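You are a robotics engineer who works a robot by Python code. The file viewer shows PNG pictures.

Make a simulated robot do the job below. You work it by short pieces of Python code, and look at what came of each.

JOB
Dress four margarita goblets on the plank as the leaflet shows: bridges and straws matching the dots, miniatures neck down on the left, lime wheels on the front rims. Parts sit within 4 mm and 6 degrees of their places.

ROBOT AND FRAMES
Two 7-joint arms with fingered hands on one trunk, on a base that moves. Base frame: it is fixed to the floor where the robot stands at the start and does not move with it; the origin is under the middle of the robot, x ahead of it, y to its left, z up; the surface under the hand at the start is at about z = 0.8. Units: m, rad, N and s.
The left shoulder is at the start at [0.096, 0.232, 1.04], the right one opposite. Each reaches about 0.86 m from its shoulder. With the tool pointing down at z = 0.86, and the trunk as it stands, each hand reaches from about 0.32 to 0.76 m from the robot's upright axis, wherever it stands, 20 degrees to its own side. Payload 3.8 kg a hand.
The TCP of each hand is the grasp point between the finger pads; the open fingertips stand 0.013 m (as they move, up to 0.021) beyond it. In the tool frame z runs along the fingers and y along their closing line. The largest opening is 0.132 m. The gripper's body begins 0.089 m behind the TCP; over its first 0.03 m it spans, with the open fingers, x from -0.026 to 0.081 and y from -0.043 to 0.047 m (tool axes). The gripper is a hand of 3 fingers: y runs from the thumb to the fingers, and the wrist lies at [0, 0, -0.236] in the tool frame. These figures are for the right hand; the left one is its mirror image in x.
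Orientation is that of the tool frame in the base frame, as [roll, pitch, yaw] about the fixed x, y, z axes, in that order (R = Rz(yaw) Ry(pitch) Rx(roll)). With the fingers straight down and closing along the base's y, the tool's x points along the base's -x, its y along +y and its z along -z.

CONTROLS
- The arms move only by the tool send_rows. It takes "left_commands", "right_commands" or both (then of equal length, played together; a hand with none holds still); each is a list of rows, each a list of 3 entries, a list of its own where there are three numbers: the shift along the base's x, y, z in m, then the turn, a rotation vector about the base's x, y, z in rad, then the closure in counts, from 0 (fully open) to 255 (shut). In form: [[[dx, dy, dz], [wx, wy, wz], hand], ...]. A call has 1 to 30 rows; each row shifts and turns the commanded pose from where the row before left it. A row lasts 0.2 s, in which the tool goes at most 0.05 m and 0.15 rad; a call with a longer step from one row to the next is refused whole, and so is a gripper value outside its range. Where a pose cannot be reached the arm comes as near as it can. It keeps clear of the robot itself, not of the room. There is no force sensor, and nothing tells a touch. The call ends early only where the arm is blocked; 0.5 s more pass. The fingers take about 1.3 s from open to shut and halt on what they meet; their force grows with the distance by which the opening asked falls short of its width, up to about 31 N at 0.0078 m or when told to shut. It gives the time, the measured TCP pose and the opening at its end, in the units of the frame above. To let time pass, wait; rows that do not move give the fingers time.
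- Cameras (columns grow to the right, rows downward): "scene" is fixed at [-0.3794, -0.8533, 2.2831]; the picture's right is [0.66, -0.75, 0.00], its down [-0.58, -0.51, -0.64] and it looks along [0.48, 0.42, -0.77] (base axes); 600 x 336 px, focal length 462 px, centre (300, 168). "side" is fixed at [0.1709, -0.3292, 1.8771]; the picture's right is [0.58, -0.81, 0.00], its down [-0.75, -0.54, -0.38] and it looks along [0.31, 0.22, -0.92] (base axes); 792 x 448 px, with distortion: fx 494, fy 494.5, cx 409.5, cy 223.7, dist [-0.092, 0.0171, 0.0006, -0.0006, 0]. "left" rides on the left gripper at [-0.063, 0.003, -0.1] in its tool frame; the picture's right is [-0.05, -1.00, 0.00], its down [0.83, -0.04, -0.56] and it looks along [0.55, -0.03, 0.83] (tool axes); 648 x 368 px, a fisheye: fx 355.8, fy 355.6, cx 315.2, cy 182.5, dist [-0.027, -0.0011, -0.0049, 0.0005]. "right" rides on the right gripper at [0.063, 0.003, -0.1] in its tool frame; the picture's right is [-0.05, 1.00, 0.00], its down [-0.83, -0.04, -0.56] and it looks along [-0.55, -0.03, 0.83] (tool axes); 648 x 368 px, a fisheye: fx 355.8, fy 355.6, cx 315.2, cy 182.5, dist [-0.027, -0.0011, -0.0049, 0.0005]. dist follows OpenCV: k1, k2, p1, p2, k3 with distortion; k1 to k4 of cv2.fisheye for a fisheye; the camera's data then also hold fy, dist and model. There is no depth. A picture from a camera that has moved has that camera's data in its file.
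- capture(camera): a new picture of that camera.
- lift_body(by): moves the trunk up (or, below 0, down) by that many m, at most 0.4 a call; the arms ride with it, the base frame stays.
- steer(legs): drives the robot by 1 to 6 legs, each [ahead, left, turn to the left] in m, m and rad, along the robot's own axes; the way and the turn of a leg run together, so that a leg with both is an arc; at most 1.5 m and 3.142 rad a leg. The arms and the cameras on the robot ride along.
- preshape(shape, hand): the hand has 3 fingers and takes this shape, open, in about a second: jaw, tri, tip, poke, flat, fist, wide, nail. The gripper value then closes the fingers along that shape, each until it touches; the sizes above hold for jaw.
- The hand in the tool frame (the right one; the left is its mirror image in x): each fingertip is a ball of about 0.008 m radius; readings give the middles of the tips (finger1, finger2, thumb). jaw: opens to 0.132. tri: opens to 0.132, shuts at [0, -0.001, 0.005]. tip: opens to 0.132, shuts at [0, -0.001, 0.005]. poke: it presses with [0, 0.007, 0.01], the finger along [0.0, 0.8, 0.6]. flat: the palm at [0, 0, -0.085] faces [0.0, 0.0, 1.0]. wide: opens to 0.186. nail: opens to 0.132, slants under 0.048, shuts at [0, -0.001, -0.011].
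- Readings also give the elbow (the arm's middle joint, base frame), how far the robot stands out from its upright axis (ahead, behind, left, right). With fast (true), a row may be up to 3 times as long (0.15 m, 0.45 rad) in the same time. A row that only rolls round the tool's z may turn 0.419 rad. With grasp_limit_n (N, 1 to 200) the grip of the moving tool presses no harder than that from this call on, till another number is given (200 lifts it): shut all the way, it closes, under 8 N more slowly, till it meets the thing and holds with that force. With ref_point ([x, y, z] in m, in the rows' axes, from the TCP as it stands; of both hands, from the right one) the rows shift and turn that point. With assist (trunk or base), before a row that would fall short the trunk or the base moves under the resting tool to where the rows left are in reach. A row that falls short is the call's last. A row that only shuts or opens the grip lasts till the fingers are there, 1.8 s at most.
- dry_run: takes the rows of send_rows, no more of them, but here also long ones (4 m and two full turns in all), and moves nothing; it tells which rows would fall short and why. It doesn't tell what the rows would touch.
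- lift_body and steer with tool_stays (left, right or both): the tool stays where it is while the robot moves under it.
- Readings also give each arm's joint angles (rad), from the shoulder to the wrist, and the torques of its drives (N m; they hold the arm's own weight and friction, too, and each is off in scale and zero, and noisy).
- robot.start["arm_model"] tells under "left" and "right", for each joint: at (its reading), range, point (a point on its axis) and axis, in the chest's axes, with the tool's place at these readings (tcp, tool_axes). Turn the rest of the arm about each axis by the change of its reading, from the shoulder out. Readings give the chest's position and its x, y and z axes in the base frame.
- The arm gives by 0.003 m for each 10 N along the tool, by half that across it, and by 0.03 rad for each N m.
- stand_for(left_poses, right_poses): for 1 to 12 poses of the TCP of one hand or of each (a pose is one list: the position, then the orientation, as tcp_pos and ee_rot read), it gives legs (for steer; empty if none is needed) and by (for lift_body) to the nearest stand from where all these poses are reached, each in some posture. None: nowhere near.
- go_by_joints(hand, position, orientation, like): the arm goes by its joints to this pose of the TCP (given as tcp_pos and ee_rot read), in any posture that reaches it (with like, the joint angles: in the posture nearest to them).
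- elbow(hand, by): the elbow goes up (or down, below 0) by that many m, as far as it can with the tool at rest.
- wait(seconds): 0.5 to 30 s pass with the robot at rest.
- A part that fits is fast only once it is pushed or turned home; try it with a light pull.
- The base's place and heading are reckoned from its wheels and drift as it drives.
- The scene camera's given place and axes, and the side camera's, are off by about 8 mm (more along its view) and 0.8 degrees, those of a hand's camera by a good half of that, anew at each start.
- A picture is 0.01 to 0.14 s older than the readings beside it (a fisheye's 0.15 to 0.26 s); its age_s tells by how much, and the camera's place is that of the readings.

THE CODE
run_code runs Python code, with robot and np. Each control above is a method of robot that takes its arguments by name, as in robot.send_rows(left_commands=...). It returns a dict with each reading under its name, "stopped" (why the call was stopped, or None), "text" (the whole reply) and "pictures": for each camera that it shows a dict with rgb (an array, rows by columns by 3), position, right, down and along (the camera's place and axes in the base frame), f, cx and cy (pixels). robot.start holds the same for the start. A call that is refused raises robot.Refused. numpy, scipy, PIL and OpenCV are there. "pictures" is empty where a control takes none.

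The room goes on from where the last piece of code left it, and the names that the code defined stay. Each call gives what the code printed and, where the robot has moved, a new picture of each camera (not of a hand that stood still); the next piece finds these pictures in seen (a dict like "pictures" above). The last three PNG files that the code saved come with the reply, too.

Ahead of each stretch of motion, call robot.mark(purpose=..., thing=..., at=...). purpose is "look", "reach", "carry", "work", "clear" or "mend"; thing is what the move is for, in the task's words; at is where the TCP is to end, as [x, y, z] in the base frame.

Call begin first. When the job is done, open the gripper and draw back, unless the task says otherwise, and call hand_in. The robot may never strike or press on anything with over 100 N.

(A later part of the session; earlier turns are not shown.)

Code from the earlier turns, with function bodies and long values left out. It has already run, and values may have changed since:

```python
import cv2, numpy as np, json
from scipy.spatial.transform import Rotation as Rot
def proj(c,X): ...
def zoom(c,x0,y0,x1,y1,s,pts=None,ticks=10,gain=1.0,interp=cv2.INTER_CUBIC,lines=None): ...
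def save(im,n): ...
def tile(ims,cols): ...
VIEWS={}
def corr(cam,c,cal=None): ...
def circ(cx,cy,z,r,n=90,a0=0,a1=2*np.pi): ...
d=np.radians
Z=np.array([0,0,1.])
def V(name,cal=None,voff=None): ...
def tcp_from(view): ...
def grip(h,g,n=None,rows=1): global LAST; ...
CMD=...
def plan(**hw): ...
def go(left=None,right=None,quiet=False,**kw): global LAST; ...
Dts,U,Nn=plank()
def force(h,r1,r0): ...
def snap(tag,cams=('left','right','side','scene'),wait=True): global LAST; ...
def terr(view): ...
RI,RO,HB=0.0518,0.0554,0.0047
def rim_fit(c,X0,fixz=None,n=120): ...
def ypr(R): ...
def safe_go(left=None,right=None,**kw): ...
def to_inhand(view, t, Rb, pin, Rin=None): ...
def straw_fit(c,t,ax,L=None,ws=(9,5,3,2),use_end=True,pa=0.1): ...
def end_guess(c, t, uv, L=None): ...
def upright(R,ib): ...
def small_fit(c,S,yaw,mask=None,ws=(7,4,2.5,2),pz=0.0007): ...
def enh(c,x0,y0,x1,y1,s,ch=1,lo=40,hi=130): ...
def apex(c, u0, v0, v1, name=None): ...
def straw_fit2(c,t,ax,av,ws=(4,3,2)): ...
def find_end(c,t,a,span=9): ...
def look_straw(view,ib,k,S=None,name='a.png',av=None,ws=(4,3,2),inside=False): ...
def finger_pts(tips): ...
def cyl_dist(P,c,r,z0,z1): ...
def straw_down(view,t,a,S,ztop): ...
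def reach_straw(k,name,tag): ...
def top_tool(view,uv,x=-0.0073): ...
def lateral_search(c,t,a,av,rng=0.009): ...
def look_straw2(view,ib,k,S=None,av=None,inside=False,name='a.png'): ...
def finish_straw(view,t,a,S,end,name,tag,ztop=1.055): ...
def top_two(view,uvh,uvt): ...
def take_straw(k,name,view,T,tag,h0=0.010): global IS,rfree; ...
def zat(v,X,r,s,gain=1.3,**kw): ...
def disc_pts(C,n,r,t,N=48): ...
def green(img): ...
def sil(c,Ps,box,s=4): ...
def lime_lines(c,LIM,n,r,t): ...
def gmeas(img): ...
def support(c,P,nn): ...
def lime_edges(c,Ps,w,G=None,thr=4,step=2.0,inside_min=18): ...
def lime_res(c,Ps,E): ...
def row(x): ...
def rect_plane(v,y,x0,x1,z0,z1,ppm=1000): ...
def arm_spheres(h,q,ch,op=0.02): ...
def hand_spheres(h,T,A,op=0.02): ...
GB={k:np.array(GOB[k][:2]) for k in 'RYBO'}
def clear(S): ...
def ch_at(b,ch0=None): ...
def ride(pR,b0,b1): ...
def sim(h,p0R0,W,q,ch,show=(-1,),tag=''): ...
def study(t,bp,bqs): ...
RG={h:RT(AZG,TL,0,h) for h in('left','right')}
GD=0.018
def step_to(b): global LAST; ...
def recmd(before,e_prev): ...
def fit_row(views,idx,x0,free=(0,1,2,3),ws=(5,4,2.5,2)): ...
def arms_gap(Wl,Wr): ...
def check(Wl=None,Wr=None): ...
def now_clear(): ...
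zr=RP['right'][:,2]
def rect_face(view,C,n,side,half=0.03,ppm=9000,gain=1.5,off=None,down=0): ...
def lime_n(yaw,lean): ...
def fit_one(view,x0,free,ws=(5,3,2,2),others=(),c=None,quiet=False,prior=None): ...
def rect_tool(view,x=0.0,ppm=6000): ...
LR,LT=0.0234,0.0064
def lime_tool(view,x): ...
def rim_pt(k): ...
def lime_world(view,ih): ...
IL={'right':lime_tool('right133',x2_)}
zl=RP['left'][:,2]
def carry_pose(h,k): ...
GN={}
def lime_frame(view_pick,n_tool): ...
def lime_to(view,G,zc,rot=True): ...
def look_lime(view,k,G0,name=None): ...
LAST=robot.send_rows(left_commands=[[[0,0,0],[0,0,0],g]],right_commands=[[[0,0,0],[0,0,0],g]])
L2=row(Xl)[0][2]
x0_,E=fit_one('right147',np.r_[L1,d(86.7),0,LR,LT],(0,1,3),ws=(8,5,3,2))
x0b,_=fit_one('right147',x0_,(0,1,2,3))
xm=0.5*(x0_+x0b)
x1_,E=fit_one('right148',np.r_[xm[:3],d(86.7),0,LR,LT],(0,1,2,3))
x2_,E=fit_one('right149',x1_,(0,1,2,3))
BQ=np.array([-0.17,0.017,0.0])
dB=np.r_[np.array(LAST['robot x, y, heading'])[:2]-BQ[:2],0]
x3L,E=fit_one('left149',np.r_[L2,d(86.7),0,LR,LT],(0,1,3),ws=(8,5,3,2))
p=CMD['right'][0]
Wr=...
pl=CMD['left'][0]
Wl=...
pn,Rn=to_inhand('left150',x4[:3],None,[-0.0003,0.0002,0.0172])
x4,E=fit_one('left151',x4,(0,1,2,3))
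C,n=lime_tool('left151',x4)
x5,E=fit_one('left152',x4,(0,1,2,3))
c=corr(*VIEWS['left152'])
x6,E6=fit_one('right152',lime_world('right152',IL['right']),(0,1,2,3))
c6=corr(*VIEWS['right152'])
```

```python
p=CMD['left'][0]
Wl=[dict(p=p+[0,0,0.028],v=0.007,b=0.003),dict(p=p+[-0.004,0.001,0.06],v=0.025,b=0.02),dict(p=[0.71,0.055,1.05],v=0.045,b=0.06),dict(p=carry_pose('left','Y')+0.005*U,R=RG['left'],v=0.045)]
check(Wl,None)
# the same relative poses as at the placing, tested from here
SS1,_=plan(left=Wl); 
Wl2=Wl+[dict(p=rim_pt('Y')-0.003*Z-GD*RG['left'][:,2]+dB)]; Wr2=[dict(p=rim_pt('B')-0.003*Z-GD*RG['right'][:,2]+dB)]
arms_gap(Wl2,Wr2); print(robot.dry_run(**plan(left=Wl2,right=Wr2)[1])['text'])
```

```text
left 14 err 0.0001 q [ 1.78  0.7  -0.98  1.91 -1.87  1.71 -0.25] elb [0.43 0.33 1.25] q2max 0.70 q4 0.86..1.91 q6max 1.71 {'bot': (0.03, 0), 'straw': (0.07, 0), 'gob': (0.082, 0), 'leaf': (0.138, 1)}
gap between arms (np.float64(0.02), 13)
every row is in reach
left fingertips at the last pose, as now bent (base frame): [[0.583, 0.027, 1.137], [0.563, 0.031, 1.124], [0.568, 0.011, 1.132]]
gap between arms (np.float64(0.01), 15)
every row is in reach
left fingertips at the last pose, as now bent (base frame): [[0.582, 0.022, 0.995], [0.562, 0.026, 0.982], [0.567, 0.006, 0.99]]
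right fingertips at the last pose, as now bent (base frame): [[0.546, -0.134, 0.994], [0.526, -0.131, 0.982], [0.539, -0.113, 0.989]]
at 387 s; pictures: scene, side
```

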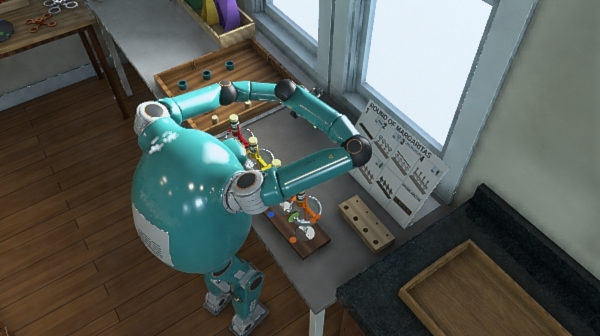

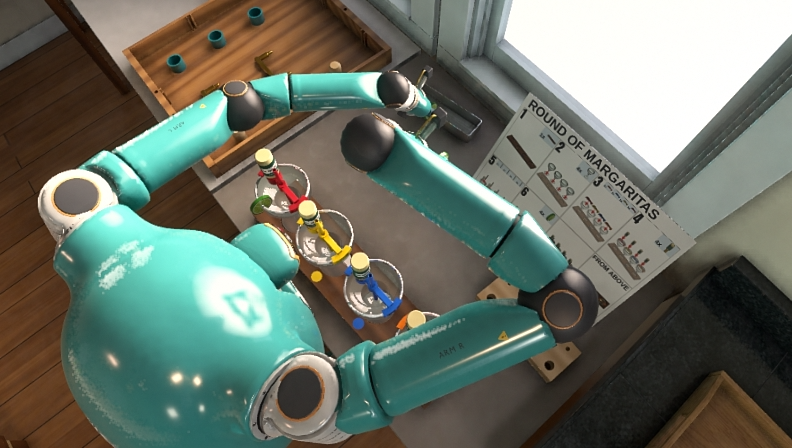

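```python
Wl[-1]['p']=carry_pose('left','Y')+0.045*U; Wl[2]['p']=[0.71,0.07,1.05]
robot.mark(purpose='carry',thing='lime wheel',at=list(rim_pt('Y')-0.003*Z-GD*RG['left'][:,2]))
safe_go(left=Wl); snap('153',('left','right')); now_clear(); Eprev={h:terr(h+'153') for h in CMD}
x6,E=fit_one('left153',lime_world('left153',IL['left']),(0,1,2,3)); C,n=lime_tool('left153',x6); assert np.linalg.norm(C-IL['left'][0])<0.003
r=step_to(BQ); snap('154'); recmd('154',Eprev); now_clear()
for h,ks in(('left','RYB'),('right','OBY')):
    c=corr(*VIEWS[h+'154'])
    for k in ks:
        off=np.array([-0.002,-0.001,0]) if h=='left' else np.array([-0.006,0,0])
        x,n,m=rim_fit(c,np.r_[GB[k],0.9808]+off,fixz=0.9808); GN[h,k]=x
        print(h,k,np.round(x,4),n,'%.2f'%m,'vs old mm',np.round(1000*(x[:2]-GB[k]),1))
save(tile([zoom(V(h+'154'),0,0,648,230,2.5,ticks=0,lines=[proj(corr(*VIEWS[h+'154']),circ(*GN[h,k],r_)) for r_ in(RI,RO) for k in ks]) for h,ks in(('left','RYB'),('right','OBY'))],1),'a.png')
```

```text
left rows 13 err mm [ 5.5 -2.  -1.3] deg [-0.39  0.17 -0.29]
t 390.9 stopped None chest [0.0831, 0.0166, 1.1781] base [0.0956, 0.0172, 0.014]
left [0.5791, 0.0557, 1.1337] [-3.133, 0.557, 2.94] open 0.0013 tips [[-0.012, 0.0096, 0.0047], [0.0116, 0.0108, 0.0057], [-0.0007, -0.0103, 0.0033]] 
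   q [1.745, 0.813, -0.986, 1.939, -1.841, 1.651, -0.325] tq [13.84, 4.12, 5.5, 0.04, -0.4, -0.09, -0.19] elb [0.4217, 0.3669, 1.2555]
left {'bot': 0.166, 'straw': 0.179, 'gob': 0.191, 'leaf': 0.296} elb [0.4209, 0.3693, 1.2572]
right {'bot': 0.133, 'straw': 0.146, 'gob': 0.186, 'leaf': 0.255} elb [0.38, -0.3951, 1.2946]
left153 [0.5912 0.054  1.1201] yaw 78.97 lean -0.26 r 0.0234 t 0.0064 133 0.21
  in tool [-3.5 -0.1 17.8] normal [ 0.012  1.    -0.011]
stopped None base [-0.1698  0.0205  0.023 ] chest [-0.1802, 0.0183, 1.1785]
left [0.3149 0.0593 1.1332] err mm [ 7.1 -6.  -1.8] [-0.53  0.25 -0.73]
right [ 0.2693 -0.1247  1.1351] err mm [-2.4 -3.8  0.1] [ 0.04 -0.21 -0.58]
left {'bot': 0.065, 'straw': 0.089, 'gob': 0.139, 'leaf': 0.492} elb [0.1562, 0.37, 1.2523]
right {'bot': 0.071, 'straw': 0.09, 'gob': 0.136, 'leaf': 0.48} elb [0.1213, -0.3952, 1.2942]
left R [0.3879 0.1359 0.9808] 122 0.96 vs old mm [-2.3 -1.8]
left Y [ 0.3544 -0.001   0.9808] 121 0.32 vs old mm [-6.5 -1.8]
left B [ 0.3281 -0.1389  0.9808] 137 0.24 vs old mm [-5.  -2.8]
right O [ 0.2969 -0.2747  0.9782] 123 0.29 vs old mm [-9.3 -2.1]
right B [ 0.3266 -0.1369  0.9808] 80 0.62 vs old mm [-6.5 -0.9]
right Y [0.3511 0.0001 0.9783] 183 0.35 vs old mm [-9.8 -0.7]
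at 394 s; pictures: scene, right, left, side, a.png
```

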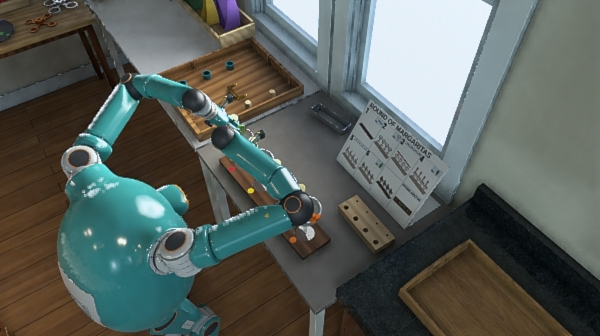

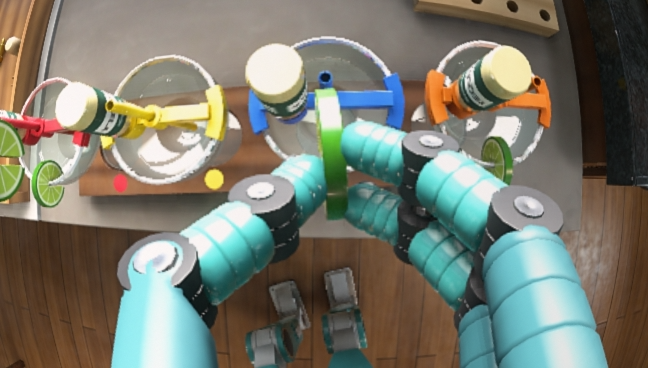

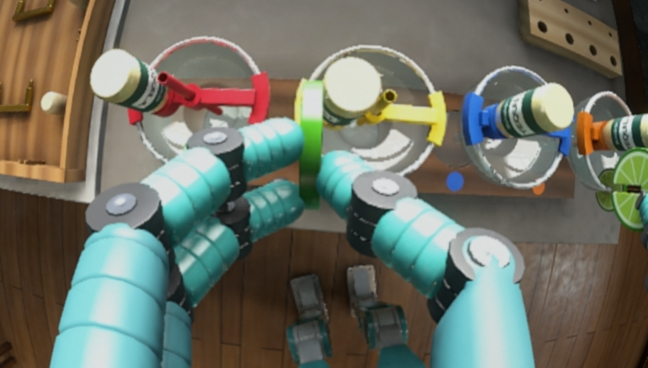

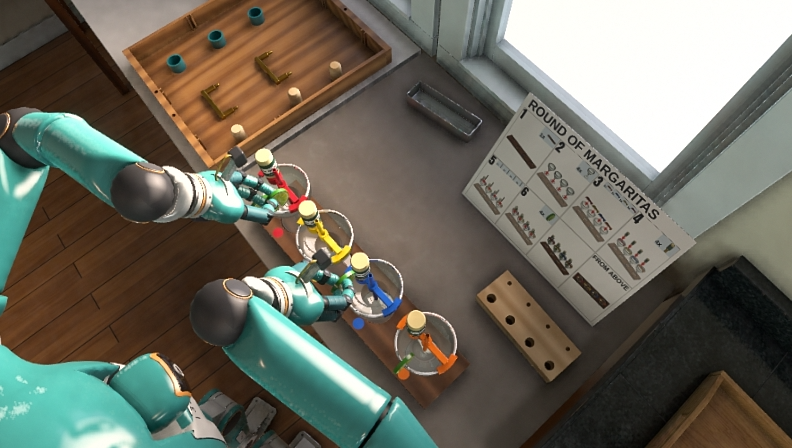

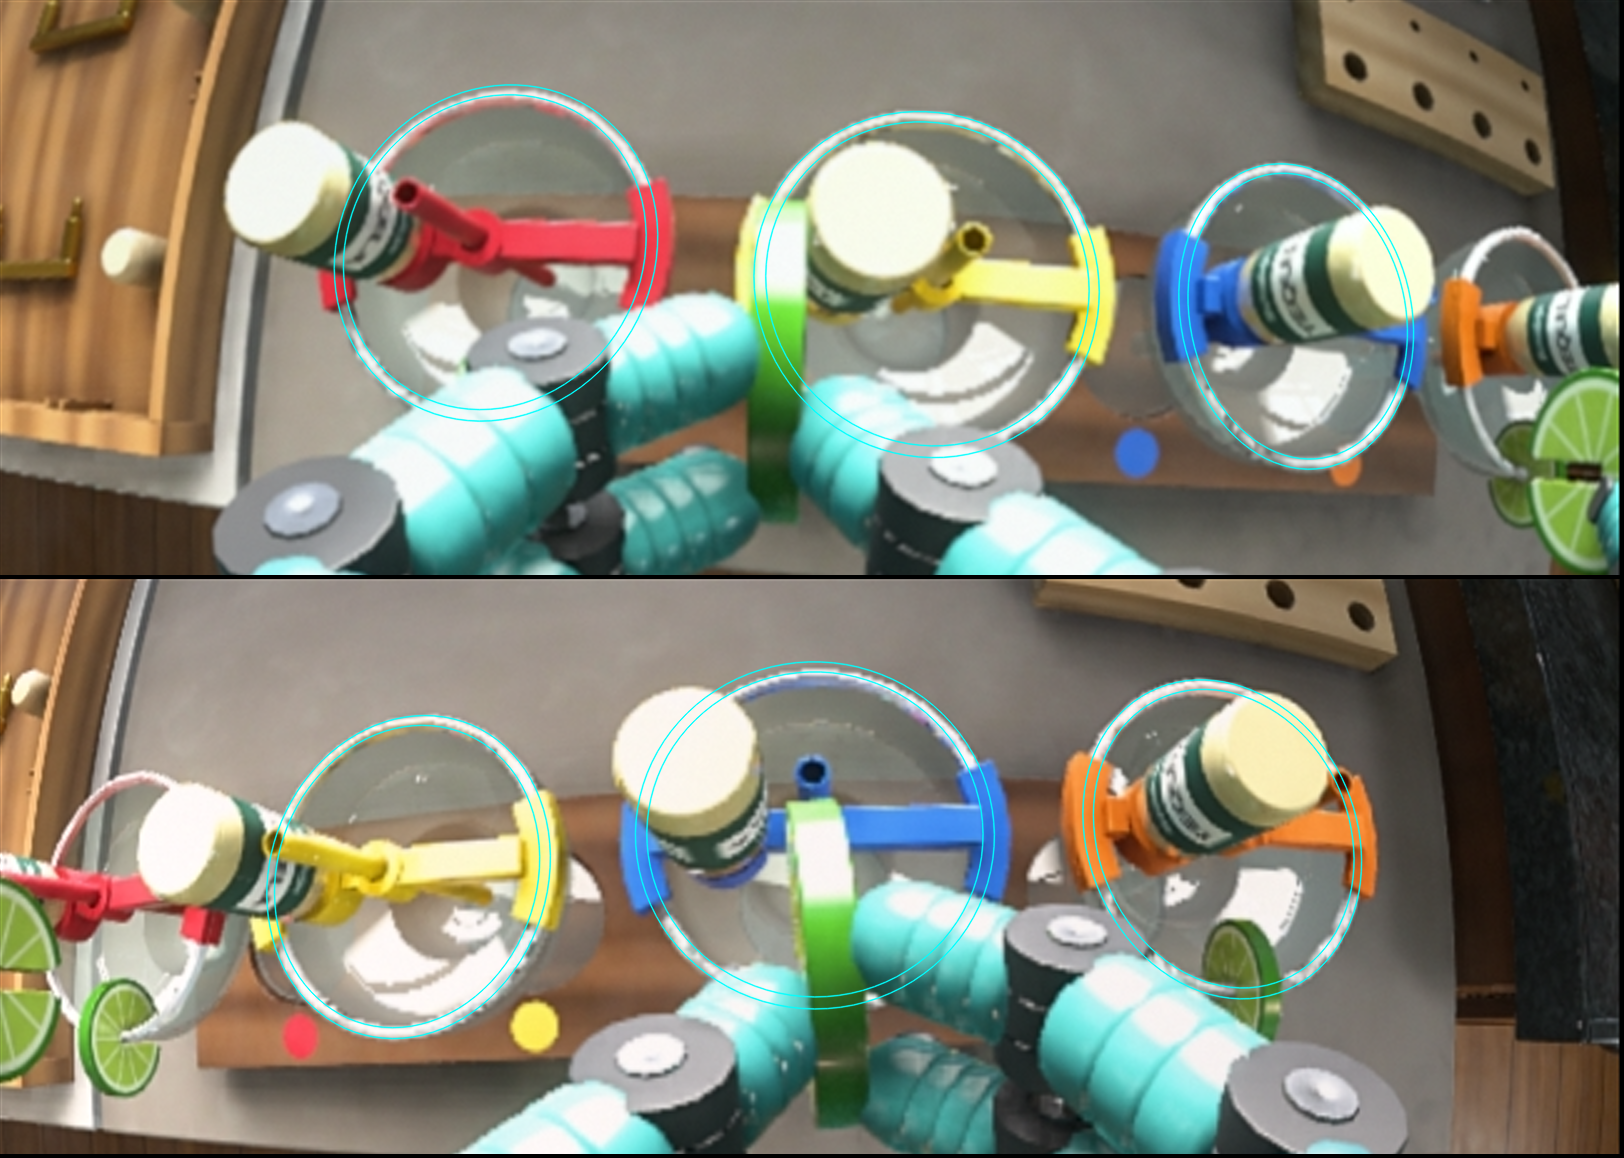

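```python
c=corr(*VIEWS['right154']); x,n,m=rim_fit(c,np.r_[GB['B']+[-0.0095,-0.0014],0.979]); print(x,n,m); GN['right','B']=x
c=corr(*VIEWS['left154']); x,n,m=rim_fit(c,GN['left','Y']); print(x,n,m)
x,n,m=rim_fit(c,np.r_[GB['R']+[-0.005,-0.002],0.9805]); print(x,n,m); GN['left','R']=x
for h,a,b in(('left','R','B'),('right','Y','O')):
    u=GN[h,a]-GN[h,b]; u0=GB[a]-GB[b]; print(h,a,b,'yaw %.2f old %.2f'%(np.degrees(np.arctan2(u[1],u[0])),np.degrees(np.arctan2(u0[1],u0[0]))))
xa,Ea=fit_one('left154',lime_world('right154',IL['right'])+[0.004,0,0,0,0,0,0],(0,2),ws=(8,5,3,2))
xb,Eb=fit_one('right154',lime_world('left154',IL['left'])-[0.004,0,0,0,0,0,0],(0,2),ws=(8,5,3,2))
xc,Ec=fit_one('right154',np.r_[GB['R']+[-0.0095,-0.001]-0.0536*Nn[:2],0.976,d(77),0,LR,LT],(0,1),ws=(6,4,3,2))
save(tile([rect_face('left154',xa[:3],lime_n(*xa[3:5]),1,gain=1.2),rect_face('right154',xb[:3],lime_n(*xb[3:5]),-1,gain=1.2),rect_face('right154',xc[:3],lime_n(*xc[3:5]),-1,gain=1.2)],3),'a.png')
```

```text
[ 0.3245 -0.1379  0.9786] 92 0.39906545905236
[ 0.3542 -0.0007  0.9815] 122 0.3053169020461898
[0.3871 0.1361 0.978 ] 110 0.4989808160631643
left R B yaw 77.88 old 78.24
right Y O yaw 78.84 old 78.70
left154 [ 0.28   -0.1264  1.1191] yaw 80.47 lean -0.02 r 0.0234 t 0.0064 83 0.27
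right154 [0.3245 0.0555 1.114 ] yaw 77.87 lean -0.32 r 0.0234 t 0.0064 90 0.11
right154 [0.33   0.1456 0.976 ] yaw 77.00 lean 0.00 r 0.0234 t 0.0064 115 0.14
at 394 s; pictures: a.png
```

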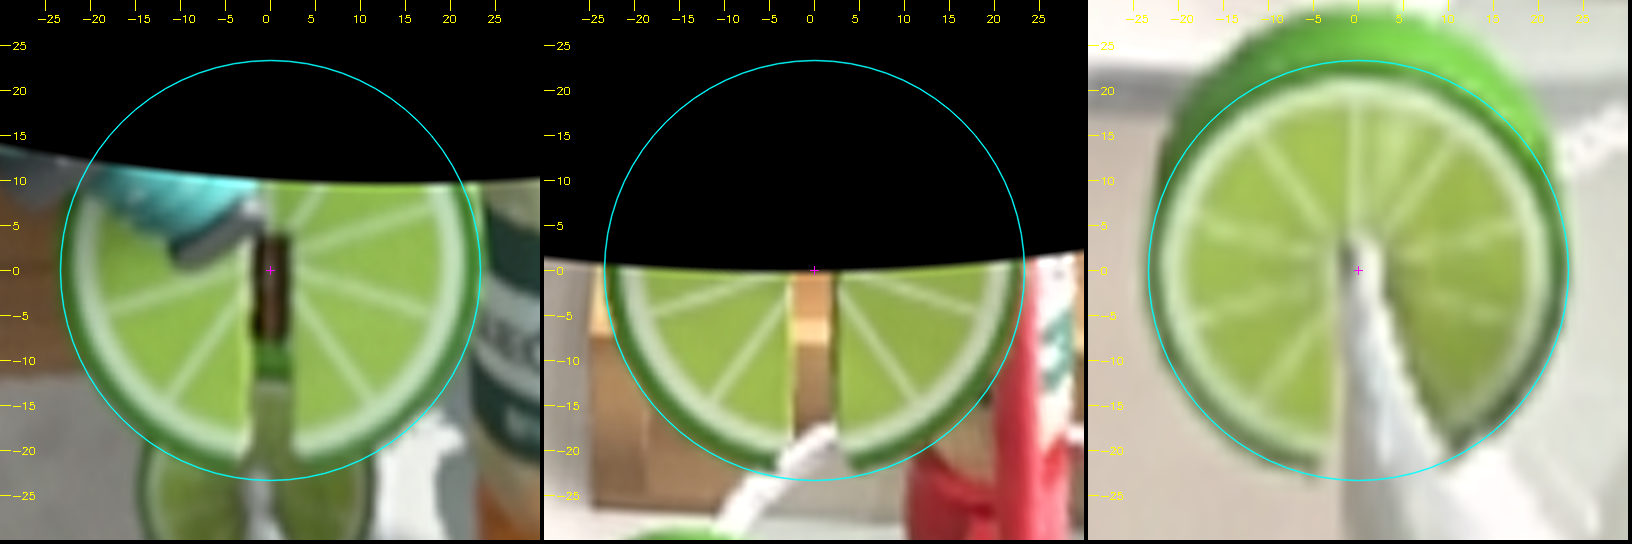

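```python
IL['right']=(np.array([-0.0009,0.0005,0.0164]),np.array([-0.018,-1,-0.010])); IL['left']=(np.array([-0.0029,-0.0001,0.0183]),np.array([0.0,1,0.0]))
LF={'left':lime_frame('left152',IL['left'][1]),'right':lime_frame('right149',IL['right'][1])}
pn,Rn=lime_to('right154',GN['right','B']-0.001*Nn,1.0105); print(np.round(pn,4),np.round(np.degrees(Rot.from_matrix(Rn@CMD['right'][1].T).as_rotvec()),2))
Wr=[dict(p=pn+0.03*Z-0.002*Nn,R=Rn,v=0.035,b=0.01),dict(p=pn,v=0.012)]
check(None,Wr)
robot.mark(purpose='carry',thing='lime wheel',at=list(pn-0.033*Z))
safe_go(right=Wr); snap('155'); now_clear(); RF=LAST
GN['right','B'],dlR,_=look_lime('right155','B',np.r_[GN['right','B'][:2],0.9808],'b.png')
save(zoom(V('left155'),430,100,630,260,6,ticks=20,gain=1.2),'a.png')
```

```text
[ 0.266  -0.1273  1.0244] [-0.07 -0.07 -1.16]
 right 6 err 0.0001 q [ 1.63  1.07 -1.23  2.32 -1.98  1.67  0.27] elb [ 0.13 -0.4   1.24] q2max 1.11 q4 2.23..2.32 q6max 1.74 {'bot': (0.043, 5), 'straw': (0.048, 5), 'gob': (0.032, 5), 'leaf': (0.429, 5)}
gap between arms (np.float64(0.065), 0)
every row is in reach
right fingertips at the last pose, as now bent (base frame): [[0.275, -0.136, 1.026], [0.255, -0.133, 1.014], [0.268, -0.115, 1.022]]
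right rows 6 err mm [-3.4  0.7  0.7] deg [-0.18 -0.15  0.49]
t 396.1 stopped None chest [-0.1806, 0.0188, 1.1783] base [-0.17, 0.0205, 0.023]
right [0.2626, -0.1266, 1.0251] [-3.138, -0.564, -0.218] open 0.0015 tips [[0.012, 0.009, 0.0058], [-0.0116, 0.0101, 0.0056], [-0.0003, -0.0106, 0.0038]] 
   q [1.623, 1.058, -1.222, 2.335, -1.983, 1.686, 0.274] tq [12.54, 4.32, 5.51, -0.24, -0.61, 0.15, 0.05] elb [0.1334, -0.3975, 1.2308]
left {'bot': 0.064, 'straw': 0.089, 'gob': 0.138, 'leaf': 0.492} elb [0.1548, 0.3728, 1.2521]
right {'bot': 0.046, 'straw': 0.05, 'gob': 0.034, 'leaf': 0.432} elb [0.1342, -0.4009, 1.2328]
right155 B rim [ 0.323  -0.1387  0.9808] 103 0.40 free z 0.9818 | lime-rim (Nn,U,z) mm [-0.8 -1.9 31. ] refit [-0.5 -1.8 30.8] yaw 78.7/80.9 pitch -0.0 lean -0.0 terr [-4.4 -0.2  1.7]
at 397 s; pictures: scene, right, side, b.png, a.png
```

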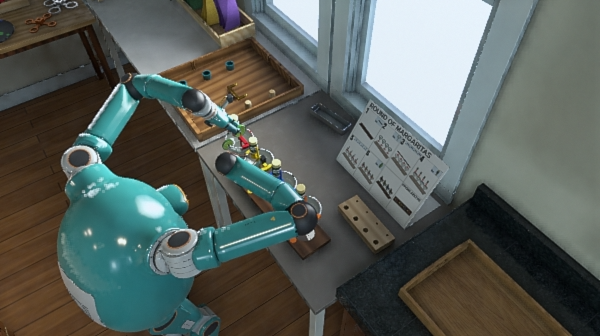

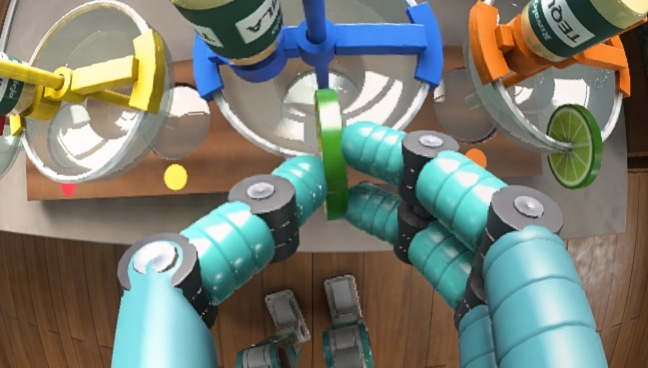

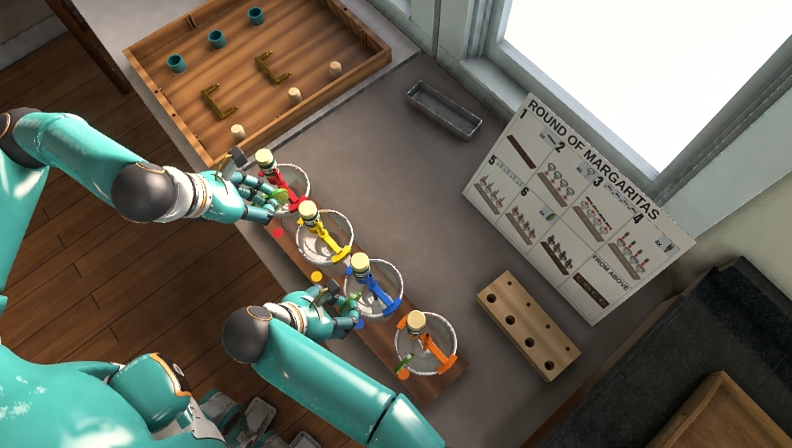

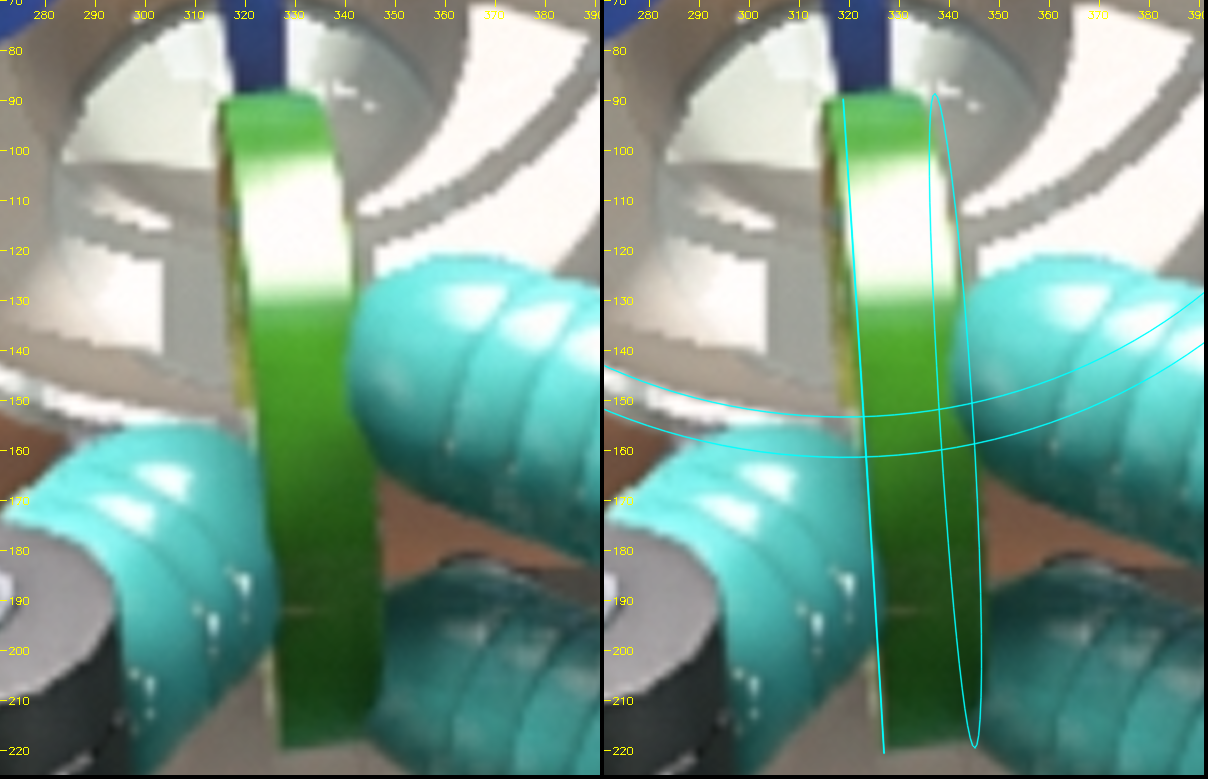

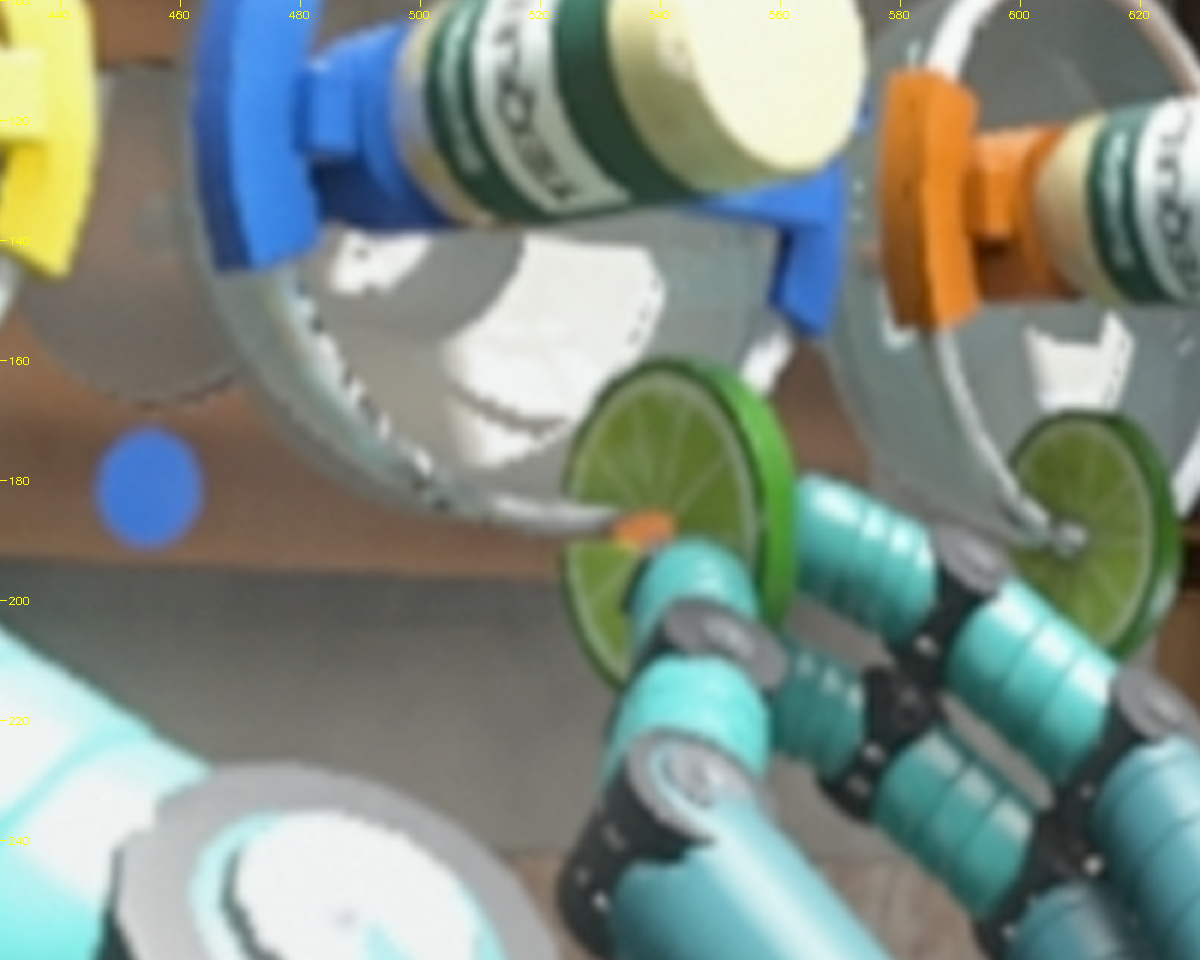

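```python
def turn_about(h,C,rv):
    p,R=CMD[h]; Q=Rot.from_rotvec(rv).as_matrix(); return C+Q@(p-C),Q@R
xw=lime_world('right155',IL['right']); Cc=CMD['right'][0]+CMD['right'][1]@IL['right'][0]
# better in-hand model: the wheel's lean and yaw as seen
Rt=tcp_from('right155')[1]; Qe=Rot.from_rotvec(Rt.T@(d(2)*Nn+d(1)*Z)).as_matrix()
IL['right']=(IL['right'][0]+[0.0002,-0.0006,0],Qe@IL['right'][1]); LF['right']=Qe@LF['right']
p,R=turn_about('right',Cc,-d(1.7)*Nn-d(1.0)*Z); p=p+0.0005*Nn+0.0012*U
go(right=[dict(p=p-0.003*Z,R=R,v=0.002,w=0.015,b=0.001),dict(p=p-0.0085*Z,v=0.003)],quiet=True); snap('156',('left','right')); print(force('right',LAST,RF))
GN['right','B'],dlR,_=look_lime('right156','B',GN['right','B'],'b.png')
save(zoom(V('left156'),480,140,600,240,8,ticks=20,gain=1.2),'a.png')
```

```text
right rows 5 err mm [-2.2  2.6  1.2] deg [-0.35 -0.42 -0.05]
[ 0.4  0.3 -0.6]
right156 B rim [ 0.3248 -0.1362  0.9808] 102 0.32 free z 0.9804 | lime-rim (Nn,U,z) mm [ 0.3  1.3 22. ] refit [ 0.4  1.4 21.4] yaw 78.3/78.3 pitch -0.2 lean -0.5 terr [-2.   3.6  1.1]
at 398 s; pictures: scene, right, side, b.png, a.png
```

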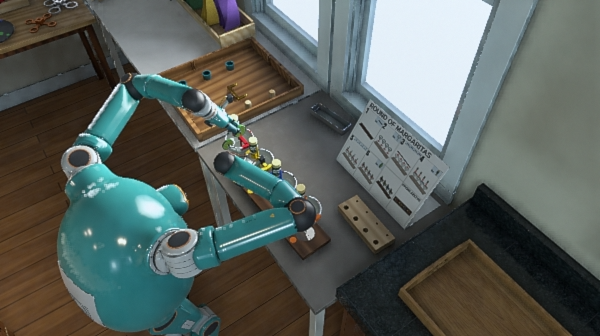

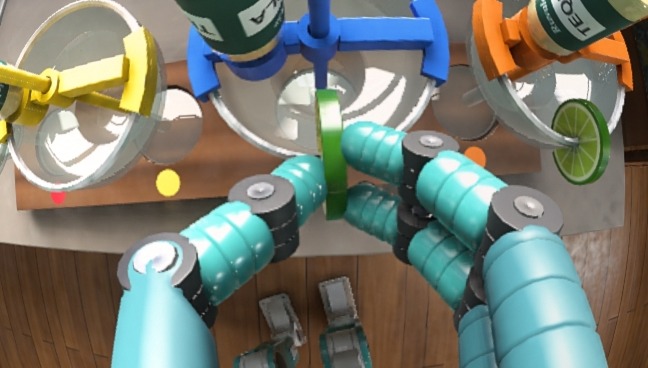

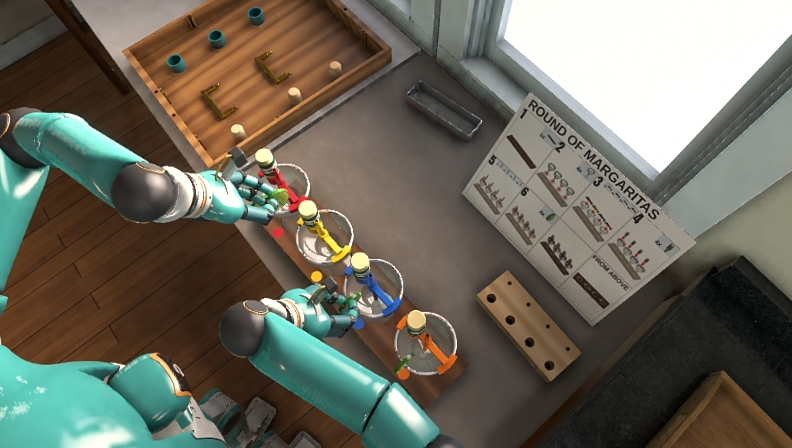

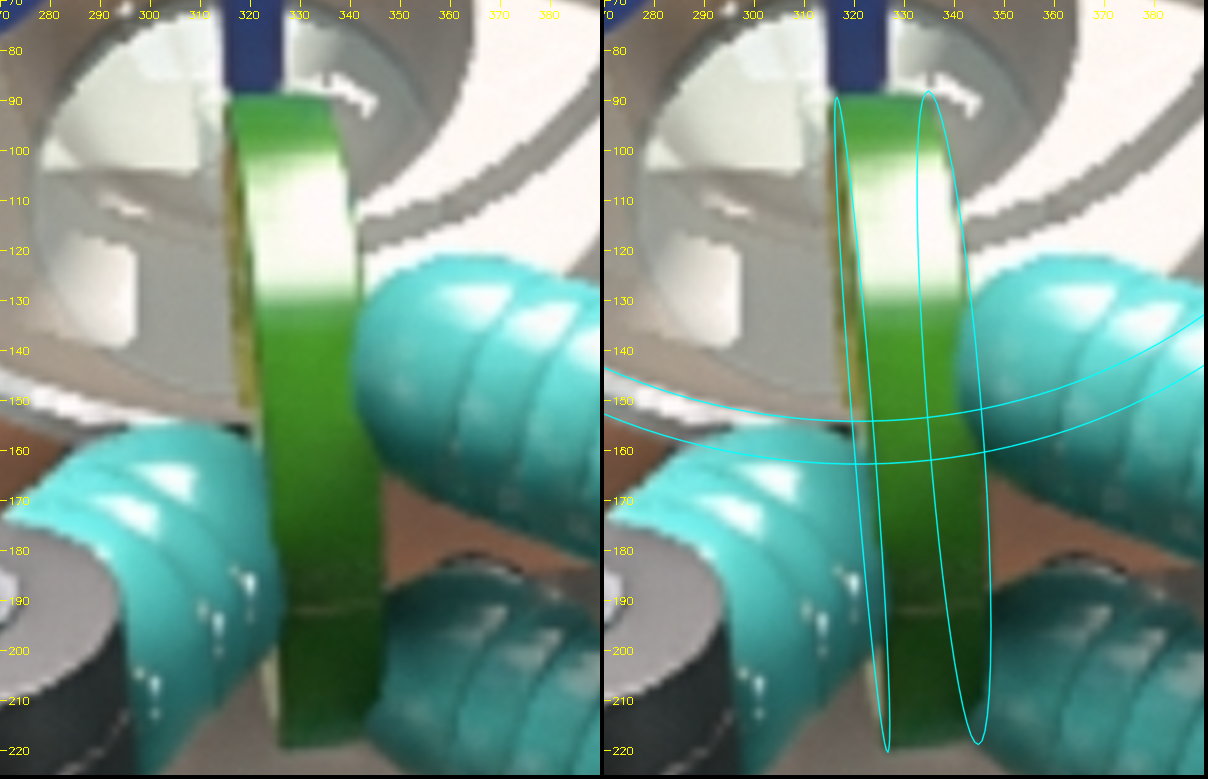

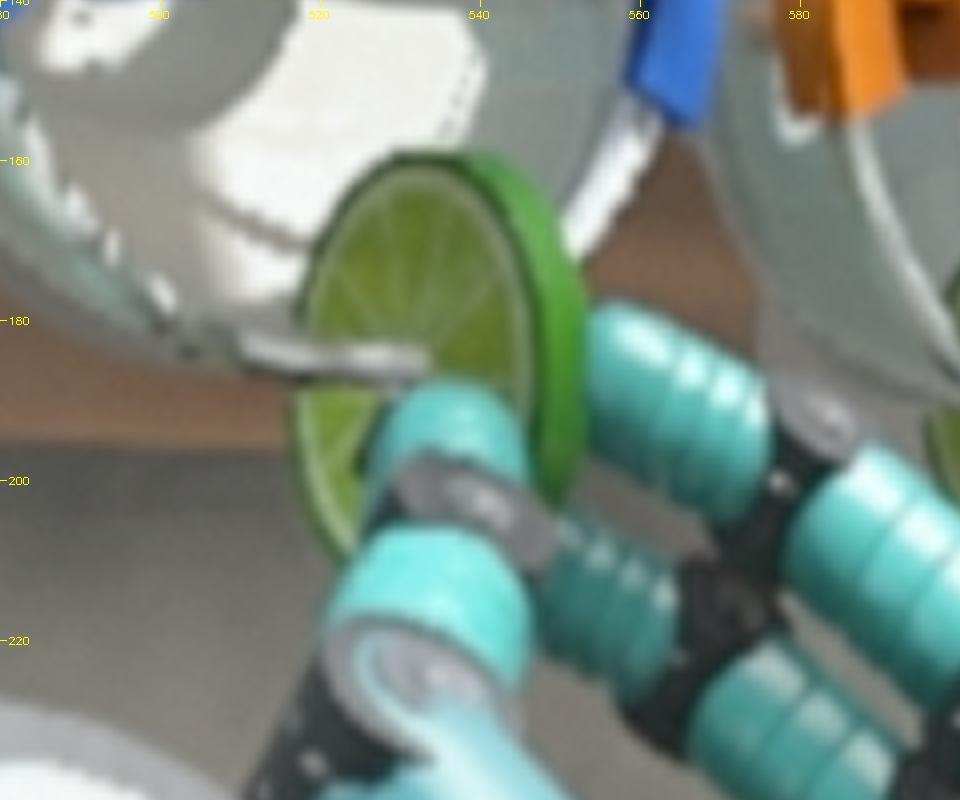

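```python
p=CMD['right'][0]-0.0011*U
go(right=[dict(p=p-0.003*Z,v=0.002,b=0.001),dict(p=p-0.016*Z,v=0.003)],quiet=True); snap('157',('left','right')); print(force('right',LAST,RF))
GN['right','B'],dlR,_=look_lime('right157','B',GN['right','B'],'b.png')
```

```text
right rows 7 err mm [-2.   2.  -0.4] deg [-0.17 -0.29  0.1 ]
[ 0.8  0.2 -1.1]
right157 B rim [ 0.3239 -0.1383  0.9808] 102 0.36 free z 0.9814 | lime-rim (Nn,U,z) mm [0.2 0.4 6. ] refit [0.3 0.5 5.7] yaw 78.3/78.3 pitch -0.2 lean -0.5 terr [-2.9  1.7  1.1]
at 401 s; pictures: scene, right, side, b.png
```

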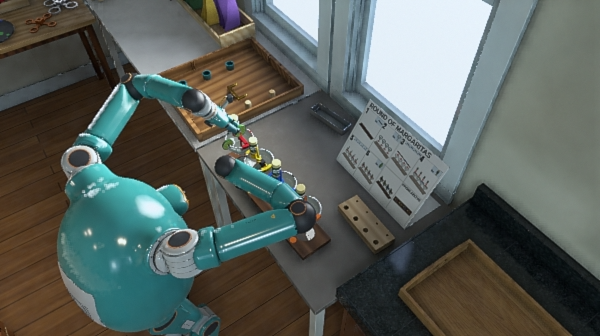

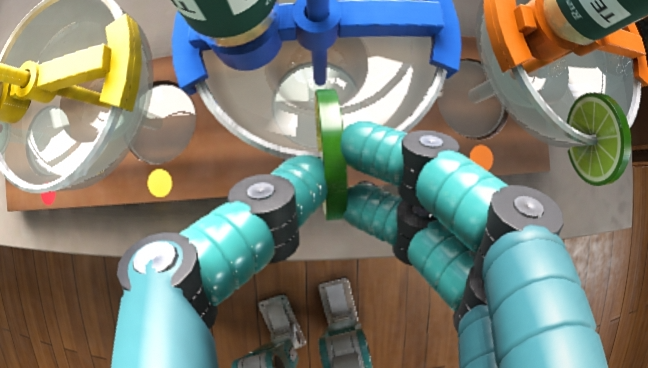

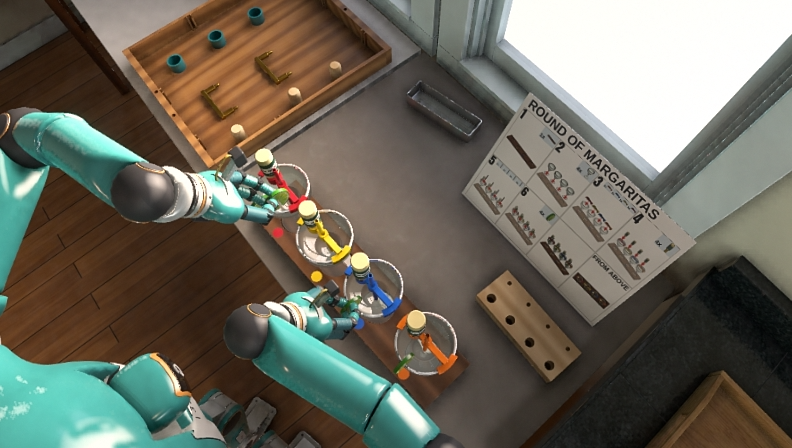

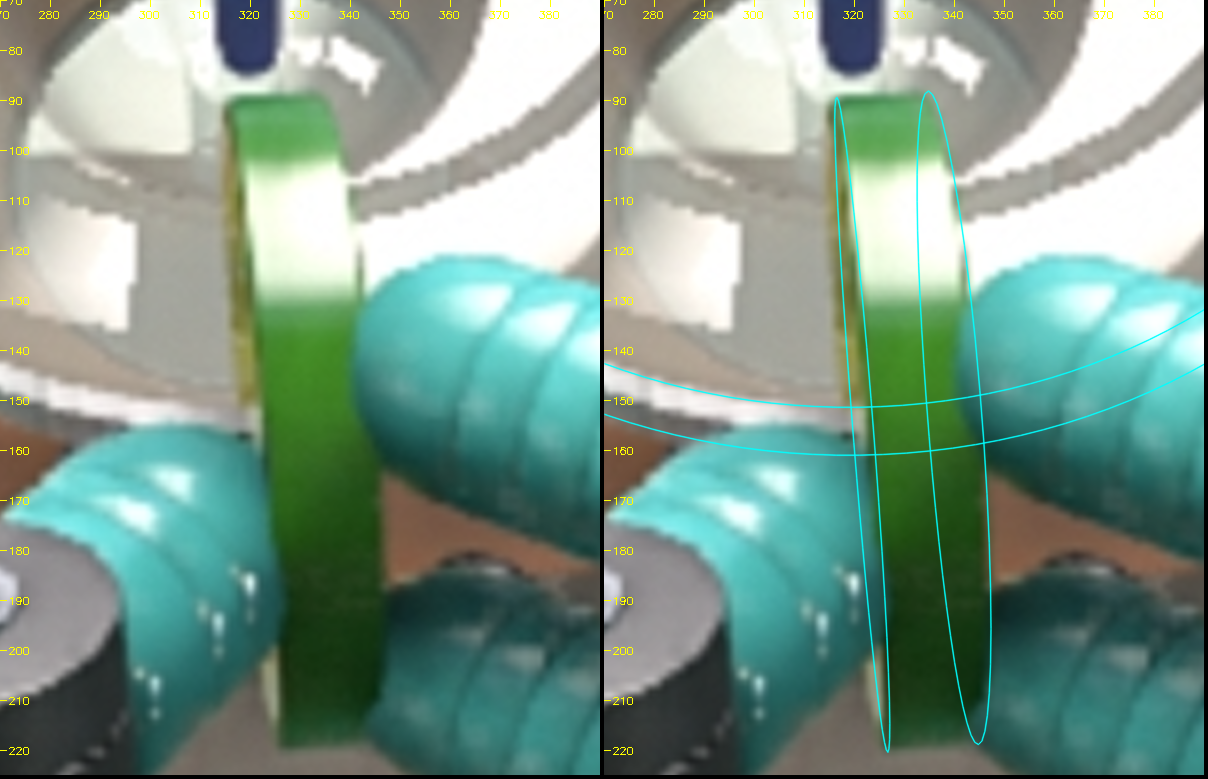

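```python
r157=LAST; p=CMD['right'][0]-0.0003*U-0.0002*Nn
robot.mark(purpose='work',thing='lime wheel',at=list(p-0.0092*Z))
go(right=[dict(p=p-0.0055*Z,v=0.003,b=0.001),dict(p=p-0.0092*Z,v=0.0013)],quiet=True); snap('158',('left','right','side')); print(force('right',LAST,RF),force('right',LAST,r157))
GN['right','B'],dlR,_=look_lime('right158','B',GN['right','B'],'b.png')
save(tile([zoom(V('left'+t_),470,140,590,240,6,ticks=20,gain=1.2) for t_ in('157','158')],2),'a.png')
```

```text
right rows 6 err mm [-1.5  3.7  1.6] deg [-0.21 -0.45 -0.01]
[ 0.7 -0.1  1.8] [-0.1 -0.3  3. ]
right158 B rim [ 0.3249 -0.1369  0.9808] 101 0.45 free z 0.9799 | lime-rim (Nn,U,z) mm [-0.1  0.8 -3.4] refit [ 0.2  0.8 -3.7] yaw 78.3/77.8 pitch -0.3 lean -0.4 terr [-1.9  3.9  0.9]
at 403 s; pictures: scene, right, side, b.png, a.png
```

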